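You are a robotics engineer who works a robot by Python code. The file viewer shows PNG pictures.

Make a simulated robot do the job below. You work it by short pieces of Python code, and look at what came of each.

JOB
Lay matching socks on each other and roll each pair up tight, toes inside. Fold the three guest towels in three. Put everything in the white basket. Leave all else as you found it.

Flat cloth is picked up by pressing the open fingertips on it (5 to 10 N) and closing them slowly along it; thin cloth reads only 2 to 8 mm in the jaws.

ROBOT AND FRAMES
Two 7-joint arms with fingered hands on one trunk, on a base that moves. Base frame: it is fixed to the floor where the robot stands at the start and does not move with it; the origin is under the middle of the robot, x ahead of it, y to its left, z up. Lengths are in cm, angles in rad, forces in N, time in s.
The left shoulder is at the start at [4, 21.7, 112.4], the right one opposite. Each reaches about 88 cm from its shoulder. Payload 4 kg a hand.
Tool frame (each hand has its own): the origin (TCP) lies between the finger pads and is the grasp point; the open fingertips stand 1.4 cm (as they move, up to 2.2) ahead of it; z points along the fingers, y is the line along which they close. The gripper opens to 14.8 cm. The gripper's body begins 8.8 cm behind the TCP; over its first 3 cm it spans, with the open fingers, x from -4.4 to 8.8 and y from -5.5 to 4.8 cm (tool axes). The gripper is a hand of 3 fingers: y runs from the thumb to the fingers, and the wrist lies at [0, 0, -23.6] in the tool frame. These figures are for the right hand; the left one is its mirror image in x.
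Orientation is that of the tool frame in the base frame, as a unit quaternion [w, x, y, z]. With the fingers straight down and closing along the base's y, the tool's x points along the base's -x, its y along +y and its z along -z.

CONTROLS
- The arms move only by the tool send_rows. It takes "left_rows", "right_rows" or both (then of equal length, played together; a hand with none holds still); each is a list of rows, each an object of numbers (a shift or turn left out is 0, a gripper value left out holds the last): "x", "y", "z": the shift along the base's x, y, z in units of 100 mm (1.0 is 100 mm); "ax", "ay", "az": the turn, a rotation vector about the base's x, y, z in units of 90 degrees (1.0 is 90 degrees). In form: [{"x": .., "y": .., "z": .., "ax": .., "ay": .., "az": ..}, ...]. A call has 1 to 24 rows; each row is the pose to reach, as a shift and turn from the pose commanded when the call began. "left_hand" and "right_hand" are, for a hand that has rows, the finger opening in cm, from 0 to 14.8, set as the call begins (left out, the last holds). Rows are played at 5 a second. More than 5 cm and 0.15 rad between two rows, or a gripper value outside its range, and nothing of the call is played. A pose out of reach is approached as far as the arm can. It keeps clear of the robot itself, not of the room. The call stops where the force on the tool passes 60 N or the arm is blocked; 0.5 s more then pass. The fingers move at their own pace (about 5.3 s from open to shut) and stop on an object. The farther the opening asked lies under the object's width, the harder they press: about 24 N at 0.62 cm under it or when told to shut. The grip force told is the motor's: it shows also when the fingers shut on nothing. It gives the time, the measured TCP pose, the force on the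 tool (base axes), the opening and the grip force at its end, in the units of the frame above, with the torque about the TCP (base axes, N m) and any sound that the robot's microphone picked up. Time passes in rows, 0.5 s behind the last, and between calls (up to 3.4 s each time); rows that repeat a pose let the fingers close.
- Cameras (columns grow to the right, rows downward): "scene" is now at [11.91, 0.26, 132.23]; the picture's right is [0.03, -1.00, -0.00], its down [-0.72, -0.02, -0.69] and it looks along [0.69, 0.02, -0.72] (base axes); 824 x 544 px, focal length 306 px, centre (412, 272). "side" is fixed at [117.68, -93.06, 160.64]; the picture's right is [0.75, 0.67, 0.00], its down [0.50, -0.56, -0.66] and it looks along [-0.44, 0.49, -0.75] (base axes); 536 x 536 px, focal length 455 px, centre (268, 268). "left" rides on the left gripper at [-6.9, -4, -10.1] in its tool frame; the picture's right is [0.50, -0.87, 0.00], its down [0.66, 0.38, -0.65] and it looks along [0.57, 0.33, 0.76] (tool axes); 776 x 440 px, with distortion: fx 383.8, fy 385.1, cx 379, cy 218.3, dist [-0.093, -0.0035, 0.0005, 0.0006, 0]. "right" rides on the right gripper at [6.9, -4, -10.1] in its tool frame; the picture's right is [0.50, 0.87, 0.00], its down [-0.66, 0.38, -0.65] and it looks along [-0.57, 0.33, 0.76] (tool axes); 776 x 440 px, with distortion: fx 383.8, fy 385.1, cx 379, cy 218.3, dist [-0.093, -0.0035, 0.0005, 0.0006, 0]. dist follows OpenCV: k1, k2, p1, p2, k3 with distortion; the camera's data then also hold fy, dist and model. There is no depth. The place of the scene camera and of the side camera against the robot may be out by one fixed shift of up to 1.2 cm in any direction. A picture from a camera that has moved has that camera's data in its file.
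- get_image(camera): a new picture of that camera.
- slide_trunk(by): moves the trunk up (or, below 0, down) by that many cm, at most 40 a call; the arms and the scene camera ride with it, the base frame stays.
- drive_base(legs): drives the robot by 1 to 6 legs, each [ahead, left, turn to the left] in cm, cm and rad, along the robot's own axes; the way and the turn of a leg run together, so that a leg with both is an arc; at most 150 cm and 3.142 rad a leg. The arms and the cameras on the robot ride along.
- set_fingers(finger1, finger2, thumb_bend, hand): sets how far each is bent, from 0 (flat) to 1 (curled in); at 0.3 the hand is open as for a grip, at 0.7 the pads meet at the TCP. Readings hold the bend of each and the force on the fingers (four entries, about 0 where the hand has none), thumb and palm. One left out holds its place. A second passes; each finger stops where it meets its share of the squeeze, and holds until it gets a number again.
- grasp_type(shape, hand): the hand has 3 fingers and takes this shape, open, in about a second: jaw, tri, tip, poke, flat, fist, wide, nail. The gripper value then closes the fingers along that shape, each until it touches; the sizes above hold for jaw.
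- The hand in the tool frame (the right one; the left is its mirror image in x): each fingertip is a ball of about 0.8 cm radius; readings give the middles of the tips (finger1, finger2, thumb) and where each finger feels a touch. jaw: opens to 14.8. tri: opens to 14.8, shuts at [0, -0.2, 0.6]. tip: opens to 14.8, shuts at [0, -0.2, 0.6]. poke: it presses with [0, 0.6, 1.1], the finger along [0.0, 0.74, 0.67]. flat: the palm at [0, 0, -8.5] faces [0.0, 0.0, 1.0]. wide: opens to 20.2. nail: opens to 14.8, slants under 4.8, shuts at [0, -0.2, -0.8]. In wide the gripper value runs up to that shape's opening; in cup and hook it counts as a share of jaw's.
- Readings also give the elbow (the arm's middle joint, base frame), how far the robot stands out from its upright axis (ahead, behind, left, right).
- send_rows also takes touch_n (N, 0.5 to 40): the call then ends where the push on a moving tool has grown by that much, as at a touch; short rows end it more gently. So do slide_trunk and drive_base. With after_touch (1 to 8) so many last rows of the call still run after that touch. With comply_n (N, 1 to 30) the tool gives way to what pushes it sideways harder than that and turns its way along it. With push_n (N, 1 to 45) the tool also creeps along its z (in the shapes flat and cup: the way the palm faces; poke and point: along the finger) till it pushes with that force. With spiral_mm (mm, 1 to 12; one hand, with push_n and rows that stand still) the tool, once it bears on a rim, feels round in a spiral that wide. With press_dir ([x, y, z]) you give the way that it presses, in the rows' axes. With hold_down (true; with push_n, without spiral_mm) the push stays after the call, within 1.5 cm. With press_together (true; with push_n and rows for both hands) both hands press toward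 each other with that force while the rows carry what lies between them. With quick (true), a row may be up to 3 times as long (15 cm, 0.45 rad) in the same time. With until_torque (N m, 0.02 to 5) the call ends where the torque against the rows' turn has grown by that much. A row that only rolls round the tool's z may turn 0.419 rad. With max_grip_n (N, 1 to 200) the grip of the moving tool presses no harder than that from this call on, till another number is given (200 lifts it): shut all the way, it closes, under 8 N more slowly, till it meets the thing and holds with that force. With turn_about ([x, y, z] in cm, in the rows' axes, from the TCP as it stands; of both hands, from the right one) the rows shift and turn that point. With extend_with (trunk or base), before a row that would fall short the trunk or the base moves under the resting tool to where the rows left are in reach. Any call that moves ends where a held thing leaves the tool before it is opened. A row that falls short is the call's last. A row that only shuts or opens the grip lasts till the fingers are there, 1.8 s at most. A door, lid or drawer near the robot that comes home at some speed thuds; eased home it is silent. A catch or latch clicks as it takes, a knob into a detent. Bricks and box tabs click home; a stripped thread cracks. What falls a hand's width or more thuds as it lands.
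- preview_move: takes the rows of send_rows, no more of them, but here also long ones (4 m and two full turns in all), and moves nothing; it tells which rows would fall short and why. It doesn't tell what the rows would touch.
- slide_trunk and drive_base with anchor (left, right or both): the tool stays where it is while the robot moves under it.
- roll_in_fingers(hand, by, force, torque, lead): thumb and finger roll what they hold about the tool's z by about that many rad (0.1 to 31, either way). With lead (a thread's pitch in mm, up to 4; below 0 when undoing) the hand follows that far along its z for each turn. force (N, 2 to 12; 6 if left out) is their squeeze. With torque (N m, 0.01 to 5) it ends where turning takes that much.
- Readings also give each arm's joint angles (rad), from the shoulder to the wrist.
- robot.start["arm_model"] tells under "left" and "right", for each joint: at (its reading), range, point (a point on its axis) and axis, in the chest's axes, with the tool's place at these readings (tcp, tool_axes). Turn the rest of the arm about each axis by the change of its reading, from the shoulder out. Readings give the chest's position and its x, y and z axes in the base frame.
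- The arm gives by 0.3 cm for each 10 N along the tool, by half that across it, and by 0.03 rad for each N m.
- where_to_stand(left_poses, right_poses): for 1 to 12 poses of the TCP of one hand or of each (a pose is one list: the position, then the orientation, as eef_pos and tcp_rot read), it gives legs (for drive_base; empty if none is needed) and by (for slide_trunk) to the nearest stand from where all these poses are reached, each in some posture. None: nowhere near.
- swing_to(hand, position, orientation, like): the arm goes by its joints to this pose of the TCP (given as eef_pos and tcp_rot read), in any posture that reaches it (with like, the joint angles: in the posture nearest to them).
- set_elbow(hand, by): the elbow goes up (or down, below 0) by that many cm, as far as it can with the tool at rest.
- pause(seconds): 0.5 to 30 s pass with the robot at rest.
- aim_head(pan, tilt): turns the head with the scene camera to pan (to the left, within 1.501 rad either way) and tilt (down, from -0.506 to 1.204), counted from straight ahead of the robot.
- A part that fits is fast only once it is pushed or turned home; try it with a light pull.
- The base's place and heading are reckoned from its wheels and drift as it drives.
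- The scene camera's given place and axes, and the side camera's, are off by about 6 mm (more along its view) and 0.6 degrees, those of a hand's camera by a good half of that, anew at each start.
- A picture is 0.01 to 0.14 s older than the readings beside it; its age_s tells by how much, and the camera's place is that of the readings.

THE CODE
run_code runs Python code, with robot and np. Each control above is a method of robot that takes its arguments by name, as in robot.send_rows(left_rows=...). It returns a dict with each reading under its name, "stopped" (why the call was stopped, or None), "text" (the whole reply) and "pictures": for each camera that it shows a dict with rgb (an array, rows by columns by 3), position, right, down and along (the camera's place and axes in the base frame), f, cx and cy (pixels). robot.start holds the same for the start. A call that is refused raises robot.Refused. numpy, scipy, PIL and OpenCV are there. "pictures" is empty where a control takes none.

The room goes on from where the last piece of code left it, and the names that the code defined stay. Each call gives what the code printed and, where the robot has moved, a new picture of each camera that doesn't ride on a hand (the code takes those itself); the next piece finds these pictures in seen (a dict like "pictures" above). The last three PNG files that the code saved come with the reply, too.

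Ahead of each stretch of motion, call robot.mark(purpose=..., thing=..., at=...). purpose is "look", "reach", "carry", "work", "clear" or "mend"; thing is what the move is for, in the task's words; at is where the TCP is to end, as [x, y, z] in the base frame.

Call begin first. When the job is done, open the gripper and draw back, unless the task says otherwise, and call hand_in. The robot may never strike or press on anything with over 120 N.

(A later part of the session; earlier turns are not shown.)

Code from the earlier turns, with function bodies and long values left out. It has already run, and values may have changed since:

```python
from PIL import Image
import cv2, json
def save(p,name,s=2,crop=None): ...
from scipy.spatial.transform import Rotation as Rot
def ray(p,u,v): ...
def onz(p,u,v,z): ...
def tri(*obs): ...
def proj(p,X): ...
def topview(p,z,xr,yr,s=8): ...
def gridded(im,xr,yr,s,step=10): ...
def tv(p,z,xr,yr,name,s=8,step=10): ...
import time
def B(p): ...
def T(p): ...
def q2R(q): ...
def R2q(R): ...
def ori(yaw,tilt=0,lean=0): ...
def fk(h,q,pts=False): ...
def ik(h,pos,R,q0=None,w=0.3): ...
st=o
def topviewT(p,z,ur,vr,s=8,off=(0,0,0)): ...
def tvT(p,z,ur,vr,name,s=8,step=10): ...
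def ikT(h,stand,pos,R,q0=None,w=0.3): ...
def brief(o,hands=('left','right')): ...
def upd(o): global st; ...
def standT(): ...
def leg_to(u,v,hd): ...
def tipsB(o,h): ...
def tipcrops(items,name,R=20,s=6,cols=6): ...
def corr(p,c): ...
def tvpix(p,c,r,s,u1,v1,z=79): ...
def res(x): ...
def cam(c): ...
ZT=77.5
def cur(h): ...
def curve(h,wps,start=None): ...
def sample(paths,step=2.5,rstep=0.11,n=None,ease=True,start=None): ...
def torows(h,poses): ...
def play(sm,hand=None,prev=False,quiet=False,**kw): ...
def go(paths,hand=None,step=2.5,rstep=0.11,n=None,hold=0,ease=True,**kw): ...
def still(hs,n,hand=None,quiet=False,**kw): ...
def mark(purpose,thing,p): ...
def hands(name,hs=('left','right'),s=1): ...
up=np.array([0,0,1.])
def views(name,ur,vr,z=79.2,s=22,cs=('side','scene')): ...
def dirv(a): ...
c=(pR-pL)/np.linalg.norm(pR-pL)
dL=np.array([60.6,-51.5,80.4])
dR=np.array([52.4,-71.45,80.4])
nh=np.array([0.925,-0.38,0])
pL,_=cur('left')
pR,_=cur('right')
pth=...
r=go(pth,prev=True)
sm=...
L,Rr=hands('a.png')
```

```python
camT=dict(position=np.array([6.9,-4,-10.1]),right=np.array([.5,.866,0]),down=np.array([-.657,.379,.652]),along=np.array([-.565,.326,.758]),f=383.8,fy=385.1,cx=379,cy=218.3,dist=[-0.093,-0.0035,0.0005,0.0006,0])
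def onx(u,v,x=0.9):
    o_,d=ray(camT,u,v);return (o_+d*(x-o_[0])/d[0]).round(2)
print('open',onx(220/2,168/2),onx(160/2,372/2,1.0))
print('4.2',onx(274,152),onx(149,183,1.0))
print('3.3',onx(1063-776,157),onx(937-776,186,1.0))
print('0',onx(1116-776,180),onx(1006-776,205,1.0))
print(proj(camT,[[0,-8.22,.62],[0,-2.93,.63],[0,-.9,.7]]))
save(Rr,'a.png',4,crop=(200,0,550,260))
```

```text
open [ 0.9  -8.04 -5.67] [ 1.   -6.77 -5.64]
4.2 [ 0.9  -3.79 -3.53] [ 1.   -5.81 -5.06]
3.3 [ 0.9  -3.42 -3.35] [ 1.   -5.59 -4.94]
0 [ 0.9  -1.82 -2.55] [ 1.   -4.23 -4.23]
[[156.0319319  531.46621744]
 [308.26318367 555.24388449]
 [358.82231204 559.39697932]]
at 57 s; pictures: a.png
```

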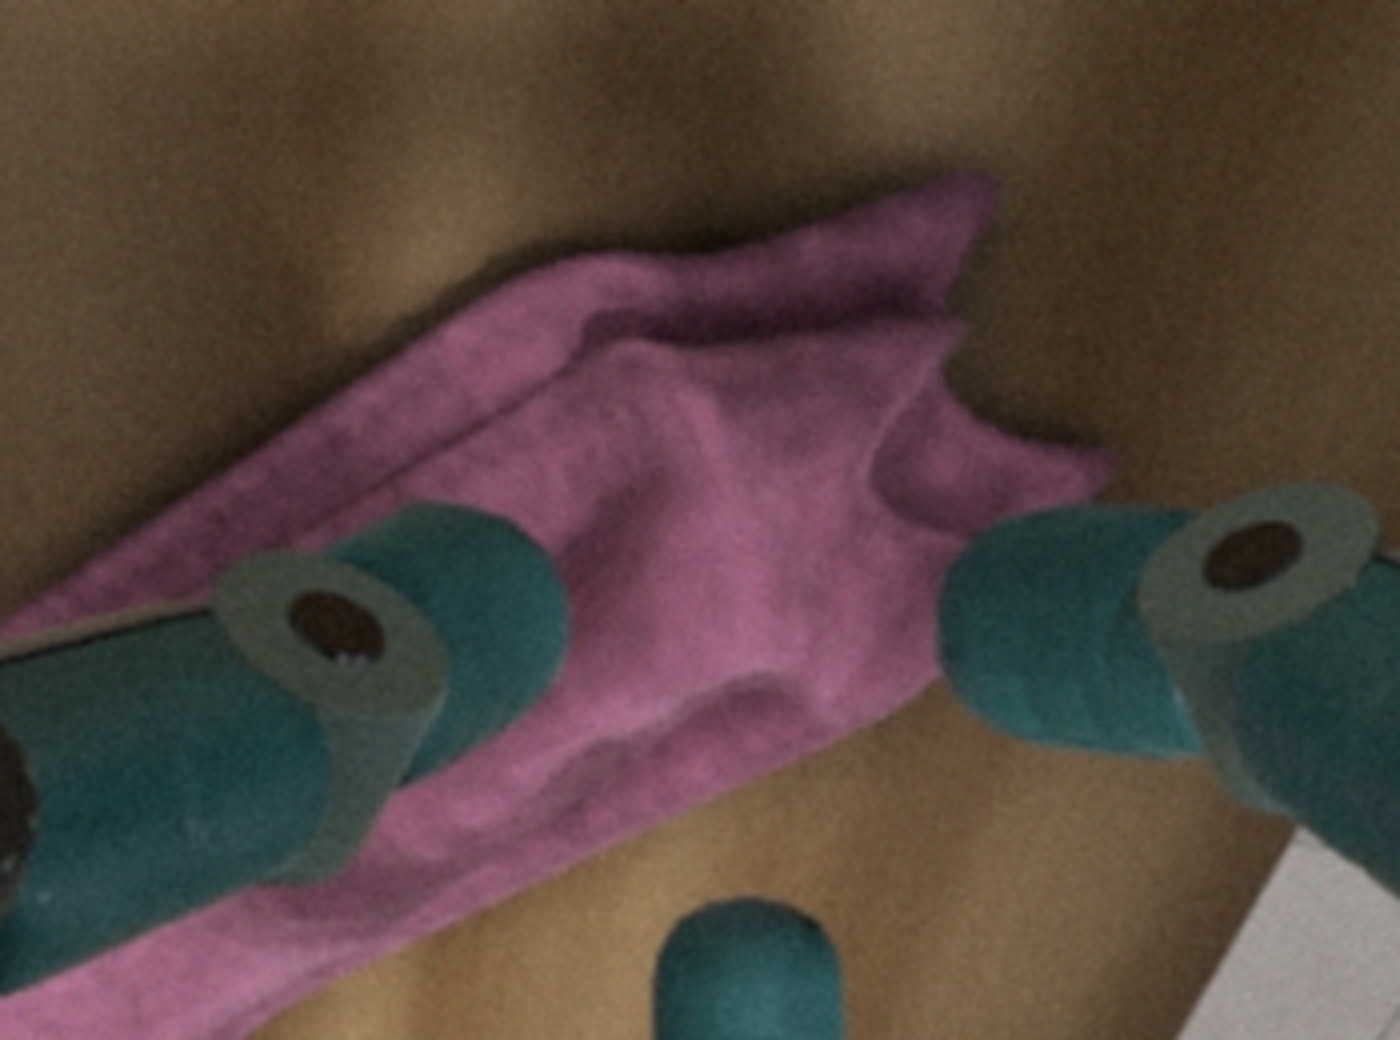

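```python
camT['down']=np.array([-.657,.379,-.652])
print('open',onx(220/2,168/2),onx(160/2,372/2,1.0))
print('4.2',onx(274,152),onx(149,183,1.0))
print('3.3',onx(1063-776,157),onx(937-776,186,1.0))
print('0',onx(1116-776,180),onx(1006-776,205,1.0))
print(proj(camT,[[0,-8.22,.62],[0,-2.93,.63],[0,-.9,.7]]))
```

```text
open [ 0.9  -8.04 -1.45] [ 1.   -6.77 -4.88]
4.2 [ 0.9  -3.79 -1.22] [ 1.   -5.81 -4.15]
3.3 [ 0.9  -3.42 -1.18] [ 1.   -5.59 -4.11]
0 [ 0.9  -1.82 -1.13] [ 1.   -4.23 -3.87]
[[137.74052466  80.14957708]
 [301.32772901 154.76520174]
 [356.60362894 179.14832909]]
at 57 s; pictures: none, as the robot has not moved
```

```python
def rollori(a,pitch):
    # two fingers behind, thumb ahead; pitch<0 leans back, >0 leans forward (towards direction a)
    return ori(a+180,pitch,a)
strokes=[((50,-73.5,79.3),42,-62),((54,-70,81),42,50),((58,-66,81.5),48,50),((57,-67,80.5),45,-55),((60,-63.5,81.5),70,-50),((61,-59,82),85,48),((61,-58,82),95,-48),((60.3,-50,82),97,45)]
def colclear(stand,pos,R):
    u,v,hd,cz=stand;Rh=Rot.from_euler('z',hd,degrees=True);m=99
    for zz,rad in((-10,6),(-23.6,7)):
        p=Rh.inv().apply(np.array(pos)+R.apply([0,0,zz])-[u,v,0])
        m=min(m,np.hypot(max(abs(p[0])-14,0),max(abs(p[1])-8.5,0))-7-rad)
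    return m
def evalstand(h,stand,strokes,verbose=False):
    worst=0;q=np.array([1.2,0.7,-1.4,1.6,-2.3,1.8,0.]);tot=0
    for p,a,pt in strokes:
        R=rollori(a,pt);qq,e=ikT(h,stand,p,R,q,0.15)
        c=colclear(stand,p,R)
        pen=e+max(0,3-c)+max(0,abs(qq[5])-2.55)*5+max(0,0.6-qq[3])*3+max(0,qq[3]-2.35)*5
        tot+=pen
        if verbose: print('  ',p,a,pt,qq.round(2),round(e,2),round(c,1))
    return tot
t0=time.time();out=[]
for h in('right','left'):
  for hd in(0,-20,-40):
    for u in(5,13):
      for v in(-35,-48,-61,-74):
        for cz in(114,126):
            out.append((round(evalstand(h,(u,v,hd,cz),strokes),2),h,u,v,hd,cz))
        if time.time()-t0>100: break
out.sort();print(out[:14],time.time()-t0)
```

```text
[(0.01, 'left', 5, -61, -40, 126), (0.01, 'right', 13, -35, 0, 126), (np.float64(0.03), 'left', 13, -61, -40, 126), (0.16, 'left', 5, -74, -20, 126), (0.23, 'left', 5, -74, -40, 126), (np.float64(0.23), 'left', 5, -74, -20, 114), (np.float64(0.32), 'left', 5, -74, -40, 114), (np.float64(0.6), 'right', 13, -48, 0, 126), (np.float64(0.65), 'left', 5, -61, -20, 114), (np.float64(1.48), 'right', 5, -35, 0, 114), (np.float64(1.54), 'left', 5, -61, -20, 126), (np.float64(1.55), 'left', 5, -61, -40, 114), (np.float64(1.57), 'left', 5, -48, -40, 126), (np.float64(1.58), 'left', 5, -48, -40, 114)] 34.46850657463074
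at 57 s; pictures: none, as the robot has not moved
```

```python
strokesT=[((49,-108.5,79.3),20,-62),((53.5,-105.5,81),28,50),((58,-102.5,81.5),38,50),((57,-103.5,80.5),35,-55),((61,-101,81.5),60,-50),((63,-97,82),75,48),((63,-96,82),85,-48),((64.3,-88,82),87,45)]
out=[]
for hd in(-8,-16,-24):
    for u in(3,7,11):
      for v in(-66,-72,-78):
        for cz in(120,128):
            a=evalstand('left',(u,v,hd,cz),strokes);b=evalstand('right',(u,v,hd,cz),strokesT)
            out.append((round(float(a+b),2),round(float(a),2),round(float(b),2),u,v,hd,cz))
out.sort();print(*out[:10],sep='\n');print(*sorted(out,key=lambda r:r[1])[:8],sep='\n')
s_=out[0][3:];evalstand('left',s_,strokes,True);evalstand('right',s_,strokesT,True)
```

```text
(7.13, 6.0, 1.13, 11, -66, -8, 120)
(7.83, 3.18, 4.65, 11, -66, -16, 120)
(8.69, 6.9, 1.79, 11, -72, -8, 120)
(9.48, 3.5, 5.99, 7, -66, -8, 120)
(9.76, 4.16, 5.6, 11, -72, -16, 120)
(9.78, 6.5, 3.28, 11, -78, -8, 120)
(9.93, 2.11, 7.82, 7, -72, -8, 120)
(12.03, 6.76, 5.27, 11, -66, -8, 128)
(13.47, 2.49, 10.98, 7, -78, -8, 120)
(13.95, 1.09, 12.86, 11, -66, -24, 120)
(25.6, 0.01, 25.59, 7, -72, -24, 120)
(27.47, 0.01, 27.46, 3, -72, -16, 120)
(27.53, 0.01, 27.52, 3, -66, -16, 120)
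(29.5, 0.01, 29.49, 3, -78, -16, 120)
(34.45, 0.01, 34.45, 7, -72, -24, 128)
(35.74, 0.01, 35.73, 7, -66, -24, 128)
(37.33, 0.01, 37.32, 3, -72, -24, 120)
(38.31, 0.01, 38.3, 3, -66, -24, 120)
   (50, -73.5, 79.3) 42 -62 [ 1.37 -0.35 -2.27  1.57 -2.81  2.32  2.11] 4.45 1.5
   (54, -70, 81) 42 50 [ 1.05  0.42 -1.41  1.25 -1.58  1.6   1.03] 0.0 21.1
   (58, -66, 81.5) 48 50 [ 1.07  0.49 -1.4   1.17 -1.54  1.62  0.97] 0.0 24.1
   (57, -67, 80.5) 45 -55 [ 1.41 -0.25 -2.32  1.55 -2.81  2.26  2.09] 0.0 6.1
   (60, -63.5, 81.5) 70 -50 [ 1.36 -0.11 -2.09  1.3  -2.81  2.42  1.95] 0.0 16.4
   (61, -59, 82) 85 48 [ 1.    0.87 -1.41  1.6  -1.41  0.94  1.72] 0.0 23.5
   (61, -58, 82) 95 -48 [ 1.32  0.02 -1.94  1.12 -2.81  2.56  1.93] 0.0 23.1
   (60.3, -50, 82) 97 45 [ 0.98  1.1  -1.45  1.74 -1.39  0.78  1.86] 0.0 24.3
   (49, -108.5, 79.3) 20 -62 [ 0.75  1.38 -1.73  1.86 -1.38 -0.47 -0.37] 0.0 25.7
   (53.5, -105.5, 81) 28 50 [ 1.25  0.32 -1.79  0.71 -2.81  2.64 -1.31] 0.0 31.6
   (58, -102.5, 81.5) 38 50 [ 1.25  0.08 -1.85  0.39 -2.81  2.53 -1.49] 0.0 32.7
   (57, -103.5, 80.5) 35 -55 [ 0.8   1.21 -1.44  1.73 -1.02  0.17 -1.1 ] 0.0 28.0
   (61, -101, 81.5) 60 -50 [ 0.97  1.01 -1.39  1.36 -1.1   0.88 -1.63] 0.0 32.8
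   (63, -97, 82) 75 48 [ 1.33  0.12 -1.95  0.96 -2.81  2.31 -1.38] 0.0 29.9
   (63, -96, 82) 85 -48 [ 1.08  0.73 -1.36  0.99 -1.34  1.45 -2.08] 0.0 34.2
   (64.3, -88, 82) 87 45 [ 1.34 -0.01 -1.95  1.01 -2.81  2.28 -1.37] 0.0 26.4
at 57 s; pictures: none, as the robot has not moved
```

```python
stand=(6.5,-70,-26,121)
evalstand('left',stand,strokes,True)
def campose(h,pos,R):
    c=dict(camT);sx=np.array([1,1,1]) if h=='right' else np.array([-1,1,1])
    r_=camT['right']*sx*(1 if h=='right' else -1)
    c['position']=B(np.array(pos)+R.apply(camT['position']*sx));c['right']=B(R.apply(r_));c['down']=B(R.apply(camT['down']*sx));c['along']=B(R.apply(camT['along']*sx));return c
# right camera sits at direction yaw+120
for p,cd,tl in [((57,-88,84),295,25),((56,-88,84),290,30),((58,-87,84),300,20)]:
    R=ori(cd-120,tl,cd);q,e=ikT('right',stand,p,R,st['right_joint angles'],0.1);c=campose('right',p,R)
    print(p,q.round(2),round(e,2),T(c['position']).round(1),proj(c,B([[50,-73.5,79],[56,-68,80],[61,-62,80],[60,-50,80]])).round())
```

```text
(50, -73.5, 79.3) 42 -62 [ 1.34 -0.13 -2.42  1.65 -2.81  2.42  2.28] 0.0 4.8
   (54, -70, 81) 42 50 [ 0.99  0.88 -1.43  1.38 -1.36  1.46  0.95] 0.0 24.1
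   (58, -66, 81.5) 48 50 [ 1.    0.94 -1.43  1.27 -1.31  1.5   0.86] 0.0 28.1
   (57, -67, 80.5) 45 -55 [ 1.44  0.17 -2.38  1.79 -2.81  2.21  2.3 ] 0.0 9.8
   (60, -63.5, 81.5) 70 -50 [ 1.37  0.38 -2.08  1.57 -2.81  2.37  2.11] 0.0 19.2
   (61, -59, 82) 85 48 [ 0.93  1.28 -1.52  1.6  -0.94  0.79  1.36] 0.0 29.4
   (61, -58, 82) 95 -48 [ 1.29  0.53 -1.87  1.39 -2.81  2.51  2.06] 0.0 26.0
   (60.3, -50, 82) 97 45 [ 0.92  1.48 -1.62  1.67 -0.74  0.65  1.31] 0.0 31.6
(57, -88, 84) [ 1.31 -0.04 -1.59  0.71 -1.82  1.73 -0.2 ] 0.0 [ 61.9 -98.4  89.8] [[382. 238.]
 [288. 260.]
 [219. 271.]
 [221. 298.]]
(56, -88, 84) [ 1.29  0.03 -1.59  0.79 -1.72  1.68 -0.11] 0.0 [ 60.1 -99.2  88.8] [[388. 217.]
 [297. 241.]
 [235. 253.]
 [243. 276.]]
(58, -87, 84) [ 1.32 -0.12 -1.6   0.66 -1.91  1.75 -0.26] 0.0 [ 63.5 -96.5  90.8] [[382. 255.]
 [281. 276.]
 [205. 286.]
 [199. 318.]]
at 57 s; pictures: none, as the robot has not moved
```

```python
mark('reach','pink socks',(48,-75.5,80))
upd(robot.slide_trunk(by=9))
upd(robot.drive_base(legs=[leg_to(6.5,-70,-26)]));brief(st);print(standT())
S3=cam('scene')
tvT(S3,78.2,(38,115),(-150,-40),'a.png',12,5)
```

```text
t 60.8 stopped: None
  left T [ 58.53 -54.    92.52] F [-0.5, -0.2, -0.9] w 3.67 gf 0.0 bend [0.6, 0.6, 0.6] ff [0.0, 0.0, 0.1, 0.1, 0.0, 0.1] q [ 1.33  1.26 -1.47  2.08 -2.27  1.8  -1.06]
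  right T [ 43.37 -72.18  92.51] F [-0.1, 0.2, -0.4] w 3.6 gf 0.1 bend [0.61, 0.6, 0.61] ff [0.1, 0.0, 0.0, 0.0, 0.0, 0.0] q [ 1.43 -0.16 -1.62  1.74 -2.33  1.91  1.47]
(np.float64(6.95), np.float64(-70.48), np.float64(-26.24), 121.96)
at 61 s; pictures: scene, side, a.png
```

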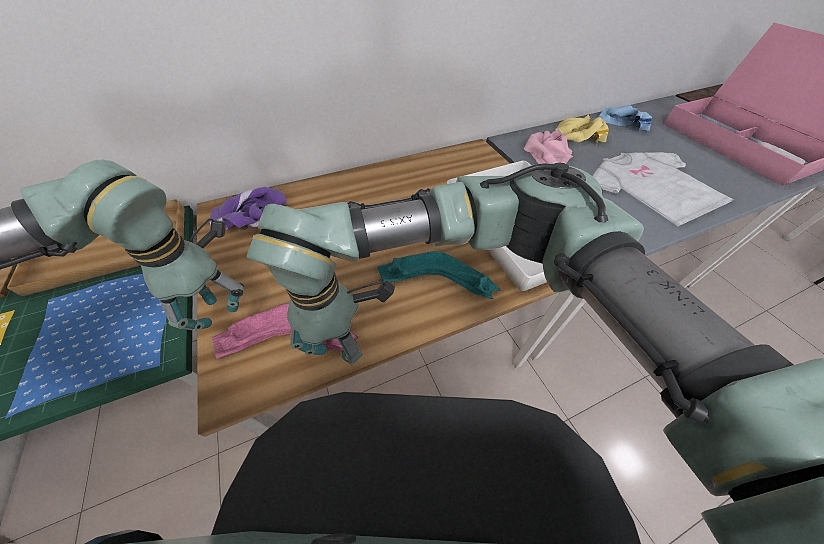

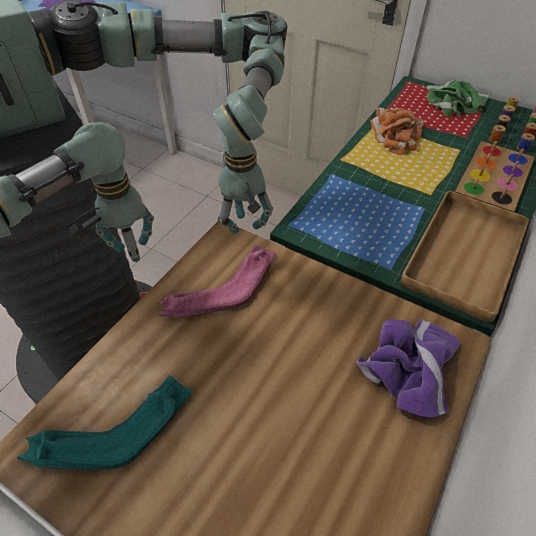

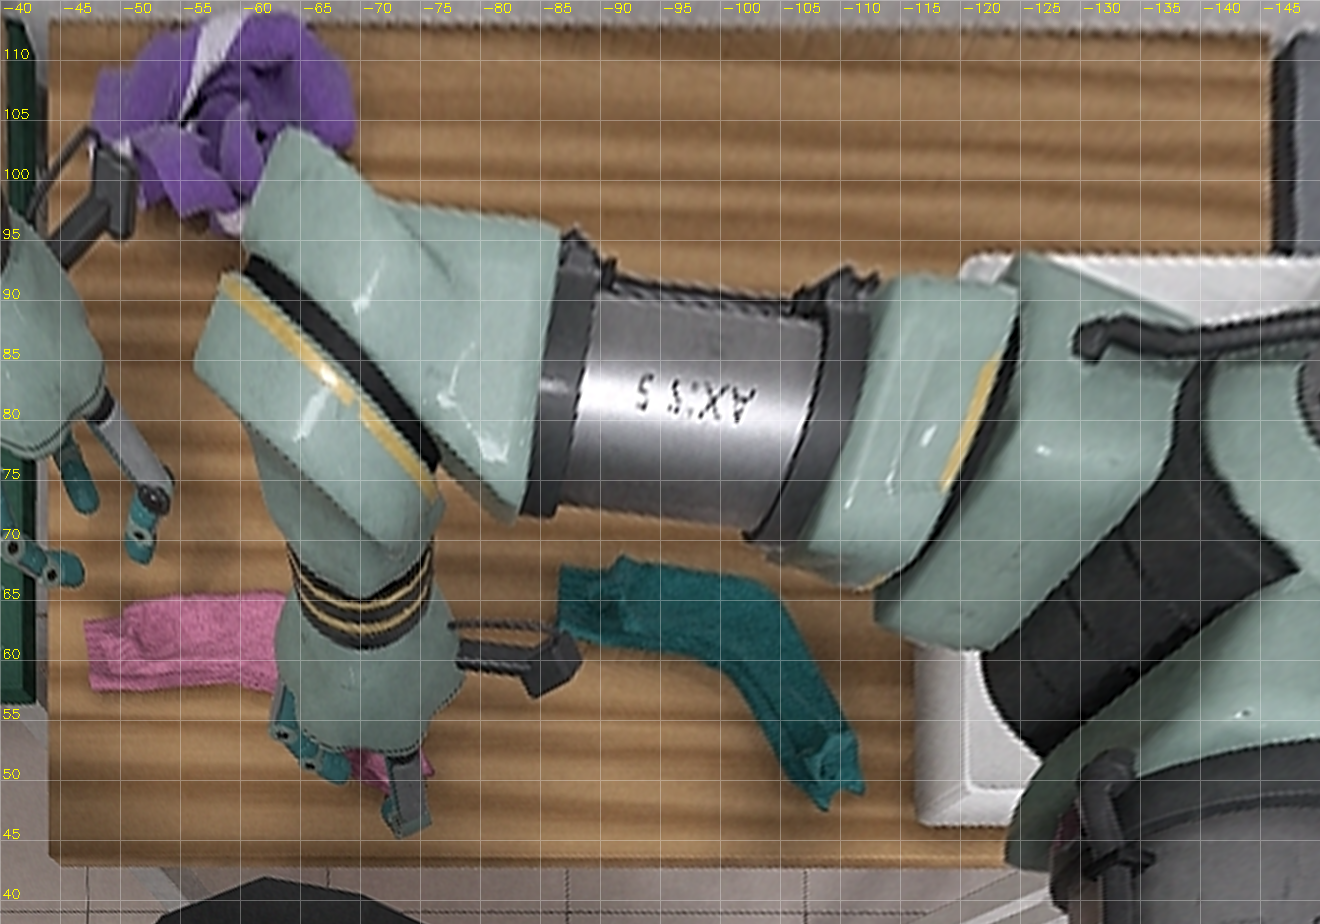

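```python
d=dirv(42)
hov=np.array([49.8,-73.7,81.3])-d*2.6
obsP,obsR=np.array([56,-87.5,84.5]),ori(160,35,280)
pth={'left':[((54,-62,91.5),ori(140,8,222)),((49,-72,87),ori(195,35,222)),(hov,rollori(42,-60))],
     'right':[((49,-81,91.5),ori(150,12,280)),((54.5,-86.5,87.5),ori(157,28,280)),(obsP,obsR)]}
r=go(pth,prev=True,rstep=0.13);print(r.keys())
```

```text
23 rows; every row is in reach
left fingertips at the last pose, as now bent (base frame): [[58.8, -64.2, 79.9], [62.5, -67.0, 79.9], [61.9, -64.0, 83.3]]
right fingertips at the last pose, as now bent (base frame): [[69.1, -77.3, 83.4], [70.1, -73.6, 85.5], [73.3, -75.7, 83.3]]
dict_keys(['stopped', 'text', 'every row is in reach', 'left fingertips at the last pose, as now bent (base frame)', 'right fingertips at the last pose, as now bent (base frame)', 'pictures'])
at 61 s; pictures: scene, side
```

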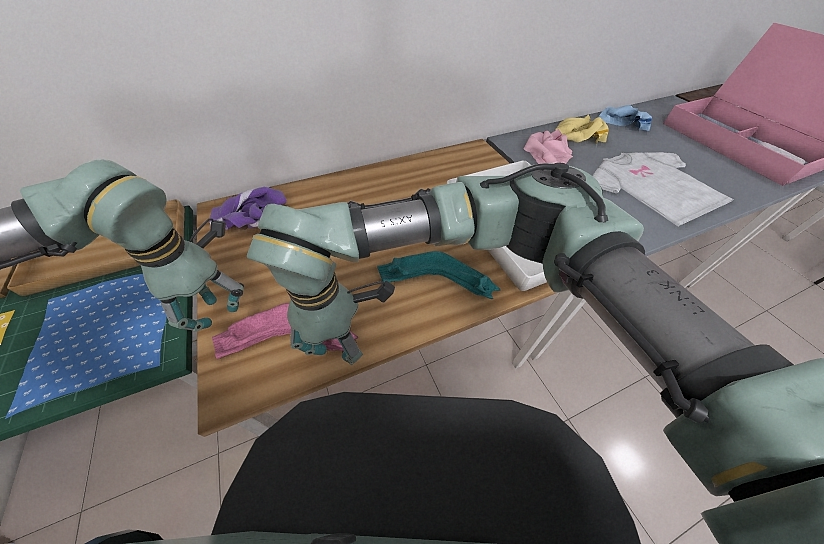

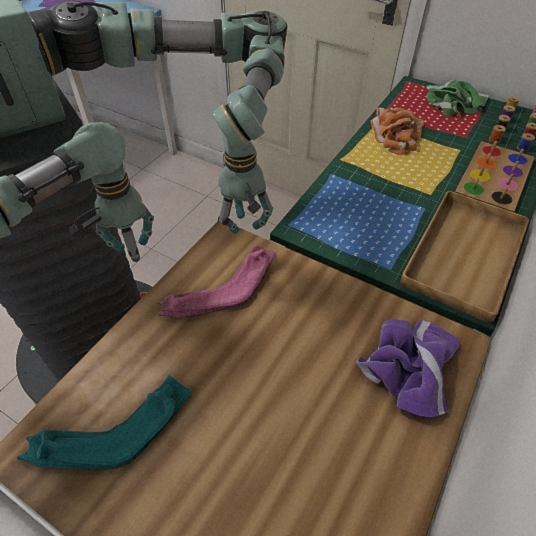

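```python
mark('reach','pink socks',hov)
upd(robot.set_fingers(hand='left',finger1=0.68,finger2=0.68,thumb_bend=0.56))
go(pth,rstep=0.13,hand={'right':9})
print(st['left_fingertips'],T(tipsB(st,'left')).round(2))
L,Rr=hands('a.png')
save(Rr,'b.png',3,crop=(180,60,580,330))
a=tvT(L,78.4,(42,60),(-82,-62),None,40,2)
for X in T(tipsB(st,'left')): cv2.circle(a,(int((-62-X[1])*40),int((60-X[0])*40)),32,(255,0,0),2)
Image.fromarray(a).save('c.png')
```

```text
t 67.9 stopped: None
  left T [ 47.89 -75.52  81.31] F [-0.6, -0.1, 1.8] w 2.62 gf 0.0 bend [0.68, 0.68, 0.56] ff [0.1, 0.1, 0.0, 0.0, 0.0, 0.1] q [ 1.37 -0.18 -2.4   1.68 -2.71  2.38  2.35]
  right T [ 56.05 -87.61  84.51] F [0.9, 0.3, -1.5] w 8.98 gf 0.0 bend [0.46, 0.46, 0.46] ff [0.1, 0.1, 0.0, 0.0, 0.0, 0.0] q [ 1.2   0.1  -1.42  0.9  -1.8   1.62  0.1 ]
[[-1.03, 0.56, 0.64], [0.98, 0.6, 0.61], [-0.07, -3.37, 0.6]] [[ 47.39 -74.57  80.51]
 [ 48.71 -76.09  80.48]
 [ 49.49 -73.98  83.92]]
at 68 s; pictures: scene, side, a.png, b.png, c.png
```

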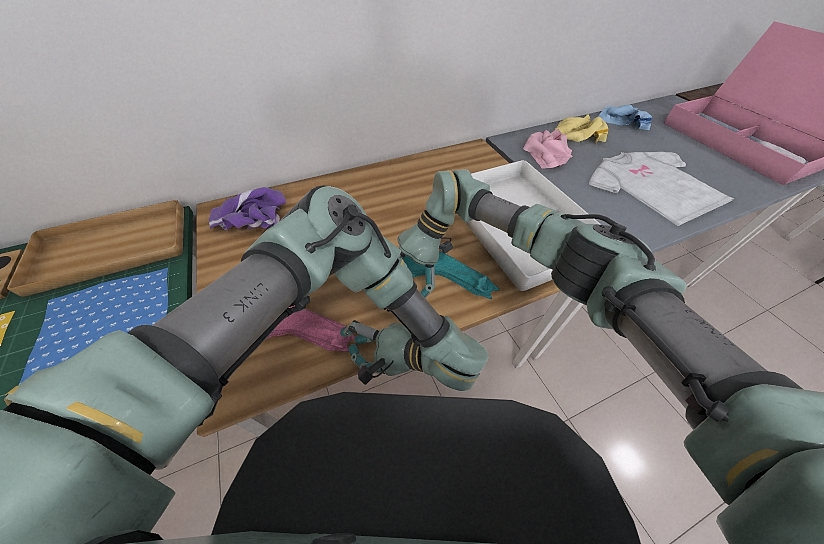

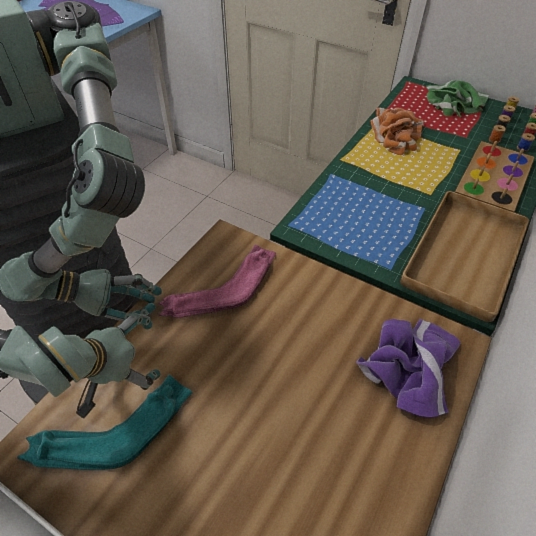

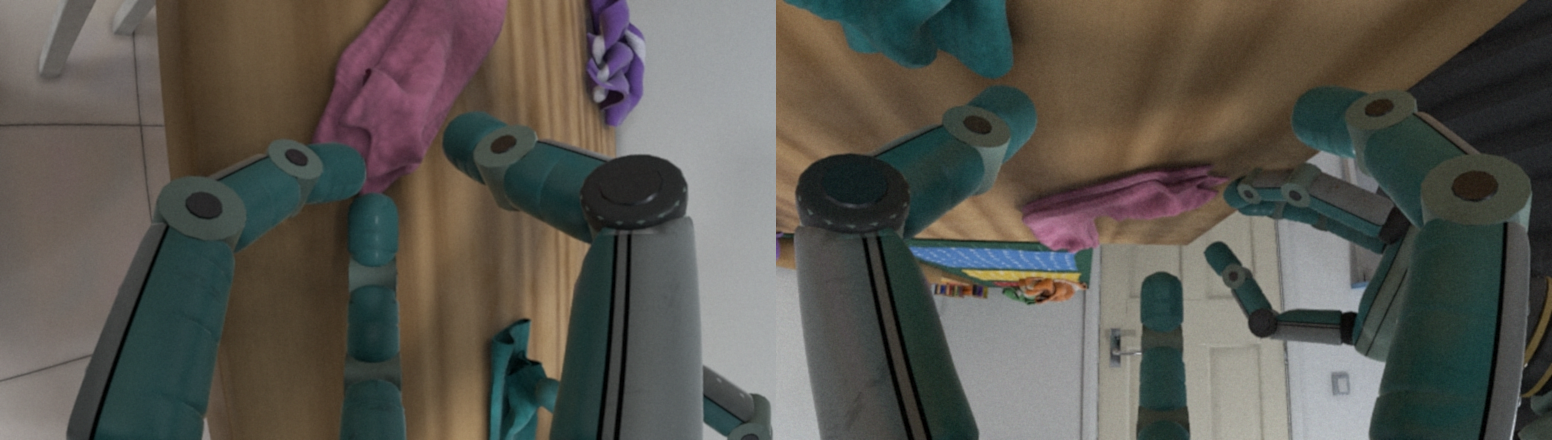

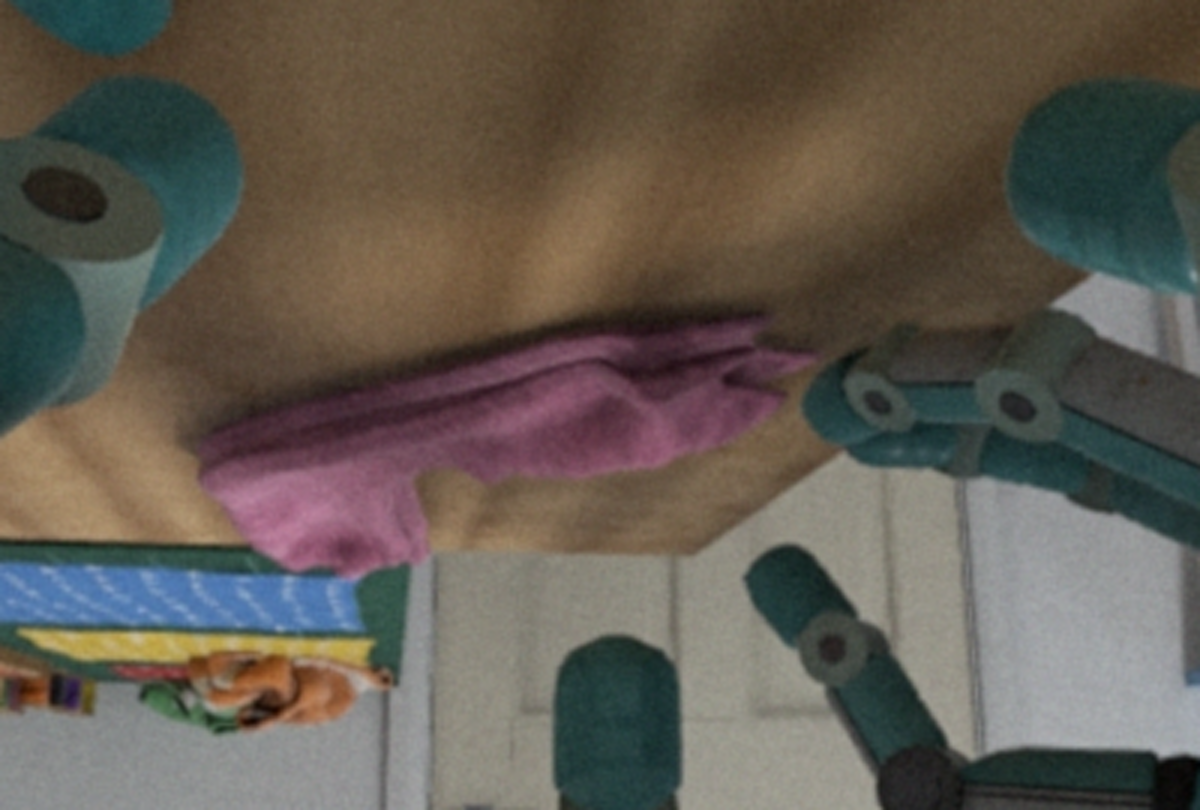

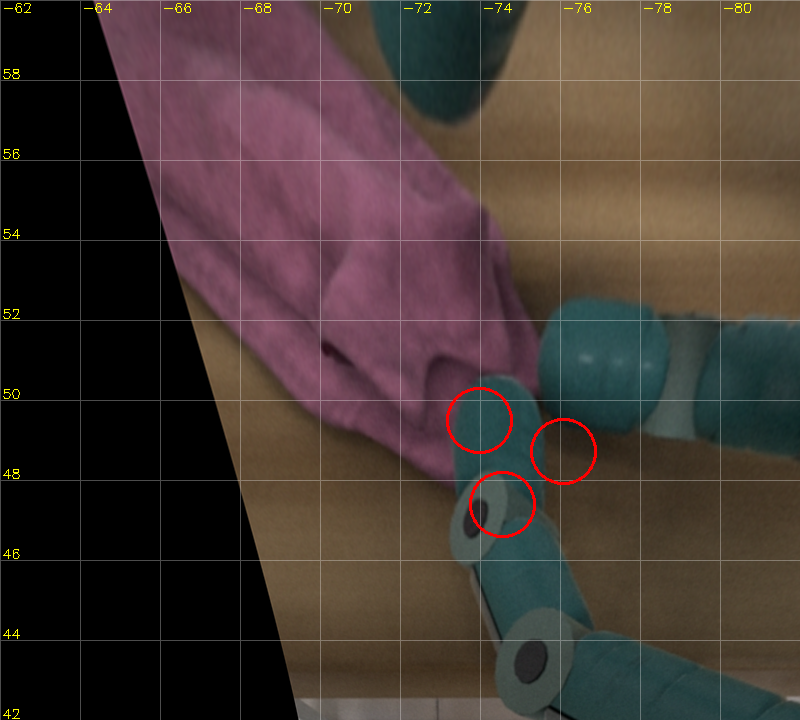

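```python
def upright(p,target,W=760,H=460,fov_cm=22,marks=None):
    o_=np.array(p['position']);f_=B(target)-o_;dist=np.linalg.norm(f_);f_/=dist
    r_=np.cross(f_,[0,0,1]);r_/=np.linalg.norm(r_);d_=np.cross(f_,r_);F_=W*dist/fov_cm
    xx,yy=np.meshgrid((np.arange(W)-W/2)/F_,(np.arange(H)-H/2)/F_)
    pts=o_+f_+xx[...,None]*r_+yy[...,None]*d_
    uv=proj(p,pts.reshape(-1,3)).reshape(H,W,2).astype(np.float32)
    im=cv2.remap(np.ascontiguousarray(p['rgb']),uv[...,0]-.5,uv[...,1]-.5,cv2.INTER_CUBIC)
    im=np.clip(255*(im/255.)**0.75*1.1,0,255).astype(np.uint8)
    vc=dict(position=o_,right=r_,down=d_,along=f_,f=F_,cx=W/2,cy=H/2)
    return im,vc
def ruler(im,vc,org,a,smax=20,zs=(0,2,4,6),s0=-2):
    for s_ in range(s0,smax+1,2):
        for z in zs:
            u,v=proj(vc,B(np.array([org[0],org[1],ZT+z])+dirv(a)*s_))[0].round().astype(int)
            cv2.circle(im,(int(u),int(v)),1,(255,255,0),-1)
            if z==0: cv2.putText(im,str(s_),(int(u)-6,int(v)+40),0,0.4,(255,255,0),1)
VC={}
def look(name,target,org=None,a=42,fov=22,hs=('right','left')):
    ims=[]
    for h in hs:
        im,vc=upright(cam(h),target,fov_cm=fov if h==hs[0] else fov*0.8);VC[h]=vc
        if org is not None and h==hs[0]: ruler(im,vc,org,a)
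        ims.append(im)
    Image.fromarray(np.hstack(ims)).save(name)
toe=np.array([49.0,-74.5,0])
p0=cur('left')[0]-d*0.3
mark('reach','pink socks',[p0[0],p0[1],79.2])
go({'left':[([p0[0],p0[1],80.0],rollori(42,-60)),([p0[0],p0[1],78.6],None)]},step=0.3,ease=False,touch_n=3)
print(T(tipsB(st,'left')).round(2))
look('a.png',(51,-72.5,79.5),toe)
```

```text
t 70.2 stopped: stopped in row 9 (left hand): the force on the tool changed by as much as was asked; the commanded pose now lies on the row's line, as far along as the tool got
  left T [ 47.71 -75.72  79.73] F [1.4, 1.4, 6.8] w 2.65 gf 3.3 bend [0.68, 0.68, 0.56] ff [3.1, 3.0, 0.0, 0.0, 0.1, 0.0] q [ 1.34 -0.19 -2.42  1.63 -2.73  2.37  2.35]
[[ 47.23 -74.77  78.92]
 [ 48.53 -76.3   78.91]
 [ 49.3  -74.19  82.35]]
at 70 s; pictures: scene, side, a.png
```

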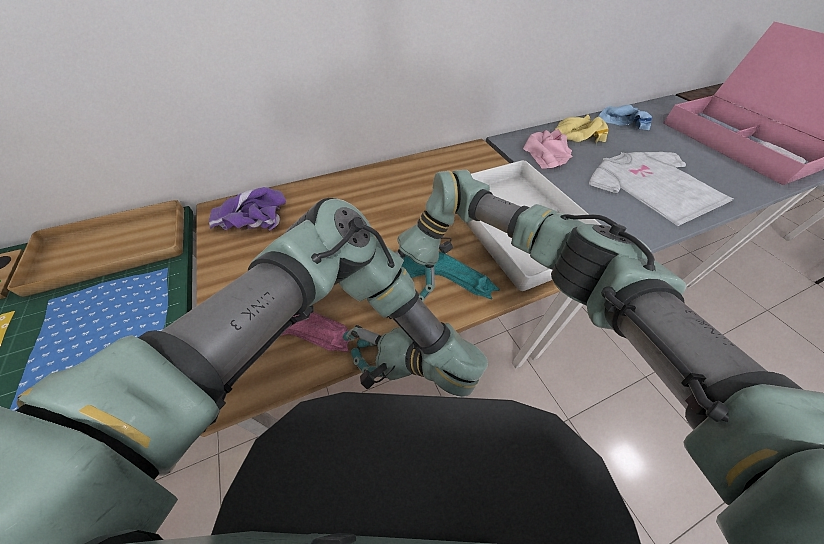

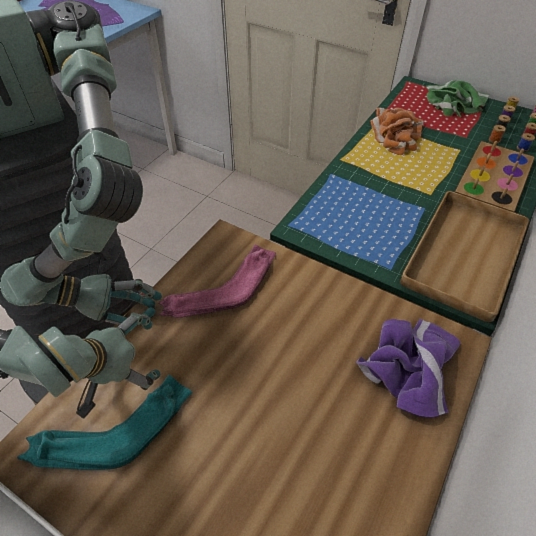

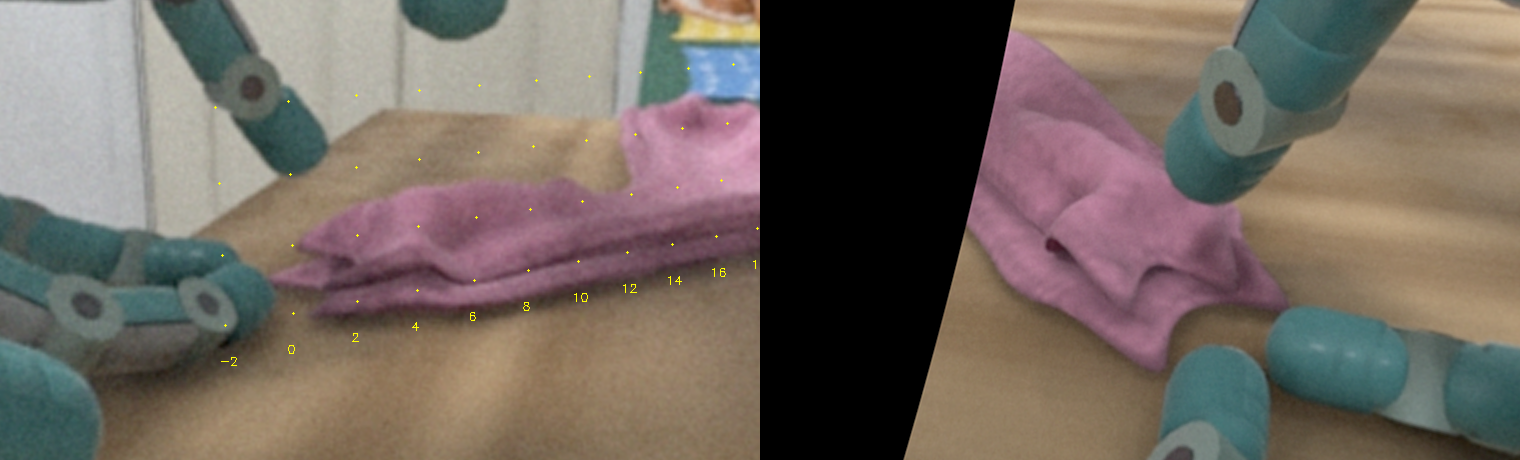

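```python
print([l_ for l_ in st['text'].split('\n') if l_.startswith('left')])
def vtri(a,b):
    X,e=tri((VC['right'],*a),(VC['left'],b[0]-760,b[1]));return T(X).round(2),e
print(vtri((270,283),(1160,368)),vtri((315,313),(1288,305)),vtri((300,245),(1128,308)))
```

```text
['left_eef_pos: [60.69, -65.77, 79.73]', 'left_tcp_rot: [-0.473, 0.819, -0.28, 0.164]', 'left_contact_force: [1.4, 1.4, 6.8]', 'left_ft_torque: [-0.14, 0.09, -0.06]', 'left_grip_width: 2.65', 'left_finger_force: 3.3', 'left_shape: fingers', 'left_bend: [0.68, 0.68, 0.56]', 'left_finger forces: [3.1, 3.0, 0.0, 0.0, 0.1, 0.0]', 'left_fingertips: [[-1.03, 0.56, 0.64], [0.98, 0.6, 0.61], [-0.07, -3.37, 0.6]]', 'left_touch: [[-2.47, 2.21, -0.43], [1.34, 1.3, 1.12], -]', 'left_joint angles: [1.335, -0.194, -2.421, 1.63, -2.73, 2.365, 2.354]', 'left_elbow: [59.5, -66.0, 111.6]', "left joints allow a turn about the tool's z of: [5.411, -0.698]"]
(array([ 48.04, -73.57,  78.05]), [0.1, 0.1]) (array([ 50.26, -76.08,  78.31]), [0.12, 0.12]) (array([ 48.69, -72.76,  79.  ]), [0.08, 0.08])
at 70 s; pictures: none, as the robot has not moved
```

```python
ZT=78.0
p0=cur('left')[0];p0[2]=79.78
mark('work','pink socks',p0+d*2.2+up*0.5)
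go({'left':[(p0+d*0.3+up*0.04,None),(p0+d*1.4+up*0.04,None),(p0+d*2.0+up*0.45,None)]},step=0.35,ease=False)
look('a.png',(51,-72.5,79.5),toe,fov=18)
```

```text
t 72.5 stopped: stopped in row 7 (left hand): the held thing left the tool; the commanded pose is now the measured one
  left T [ 49.12 -74.33  80.1 ] F [-0.4, -0.5, 1.3] w 2.45 gf 0.1 bend [0.69, 0.68, 0.56] ff [0.0, 0.0, 0.0, 0.0, 0.0, 0.0] q [ 1.36 -0.15 -2.43  1.67 -2.74  2.35  2.36]
at 72 s; pictures: scene, side, a.png
```

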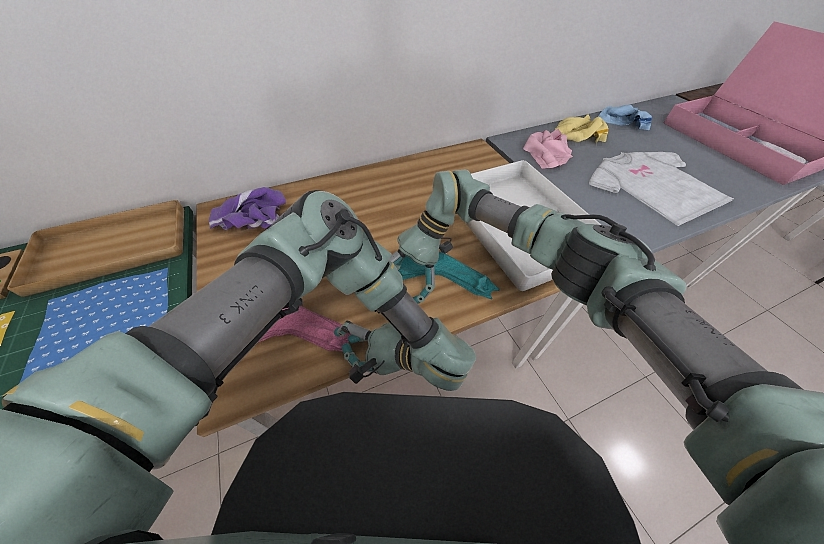

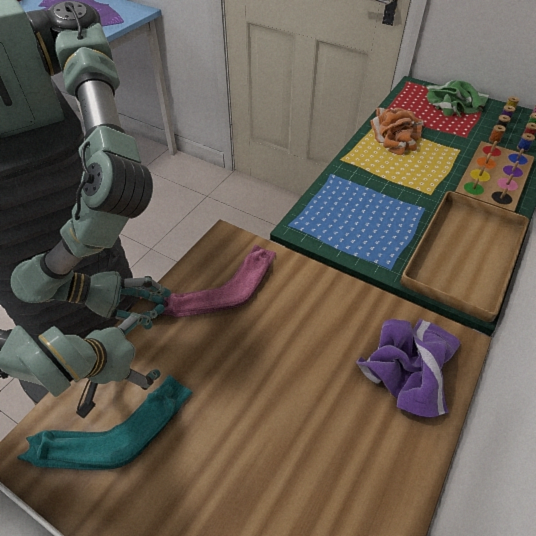

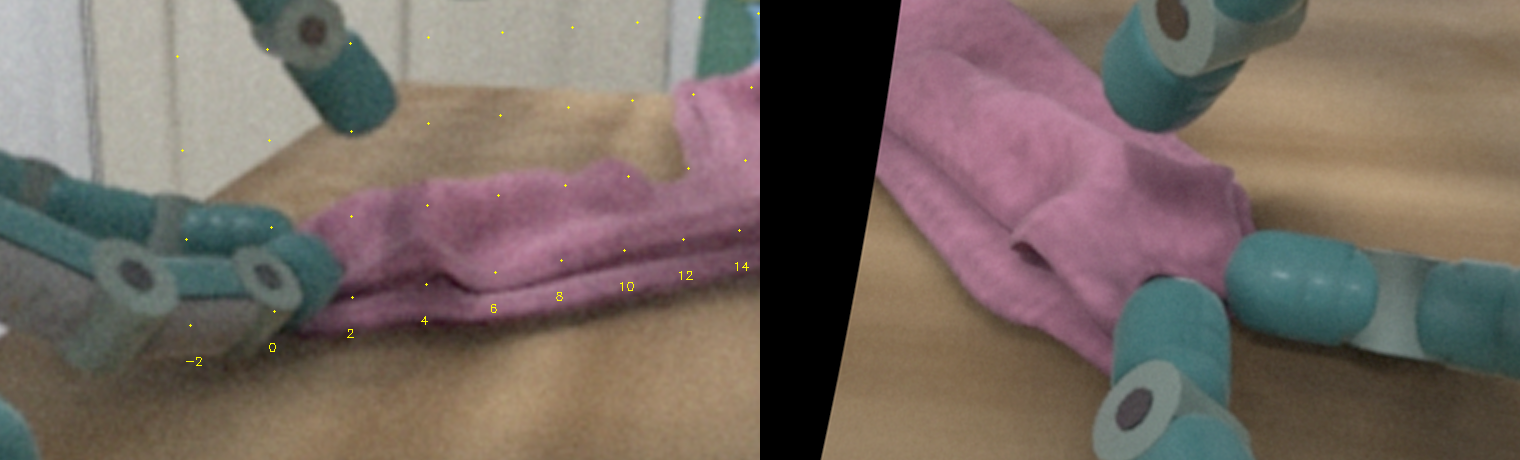

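```python
p0=cur('left')[0];p0[2]=79.80
go({'left':[(p0+d*0.15,None),(p0+d*1.3,None)]},step=0.25,ease=False)
print([l_ for l_ in st['text'].split('\n') if l_.startswith('left_touch') or l_.startswith('left_fingert')])
look('a.png',(51,-72.5,79.5),toe,fov=18)
```

```text
t 74.0 stopped: None
  left T [ 50.06 -73.49  79.78] F [-0.4, -0.8, 2.4] w 2.58 gf 0.1 bend [0.68, 0.68, 0.56] ff [0.1, 0.0, 0.0, 0.1, 0.0, 0.1] q [ 1.35 -0.12 -2.44  1.68 -2.75  2.33  2.37]
['left_fingertips: [[-1.0, 0.47, 0.56], [0.98, 0.49, 0.56], [-0.07, -3.37, 0.6]]']
at 74 s; pictures: scene, side, a.png
```

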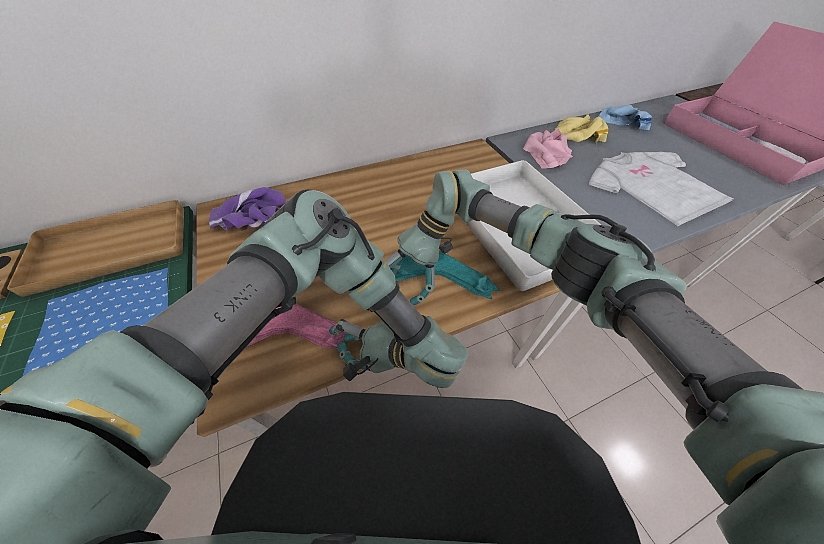

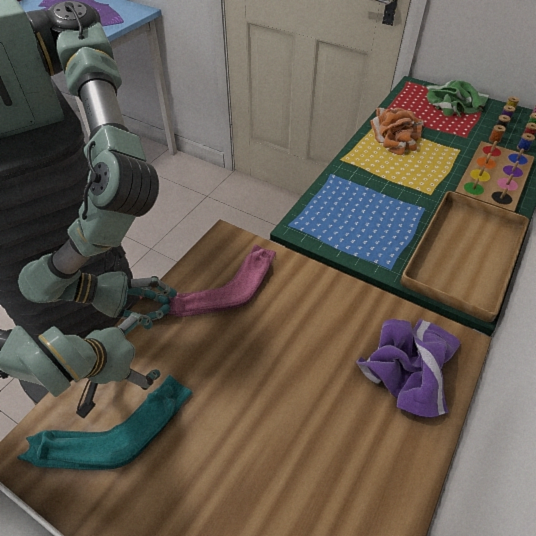

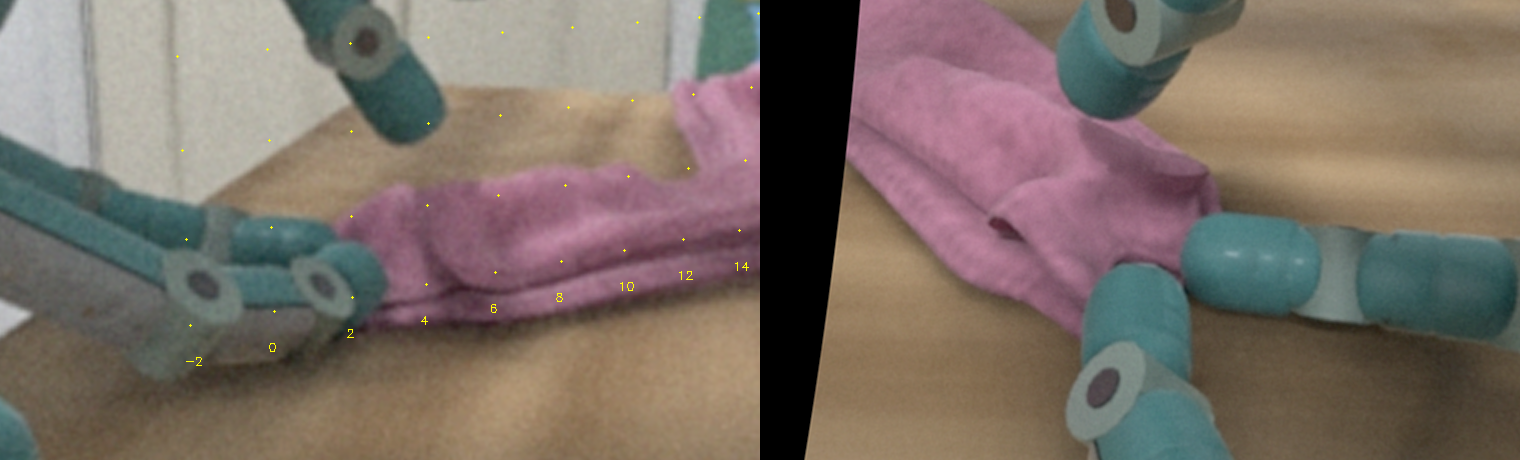

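```python
p0=cur('left')[0]
go({'left':[(p0+d*0.6+up*0.35,None),(p0+d*1.3+up*1.2,None)]},step=0.25,ease=False)
look('a.png',(52,-71.5,79.5),toe,fov=18)
```

```text
t 76.2 stopped: None
  left T [ 51.06 -72.58  81.01] F [-0.5, -0.5, 1.0] w 2.58 gf 0.2 bend [0.68, 0.68, 0.56] ff [0.1, 0.0, 0.0, 0.1, 0.0, 0.1] q [ 1.39 -0.09 -2.44  1.73 -2.75  2.33  2.37]
at 76 s; pictures: scene, side, a.png
```

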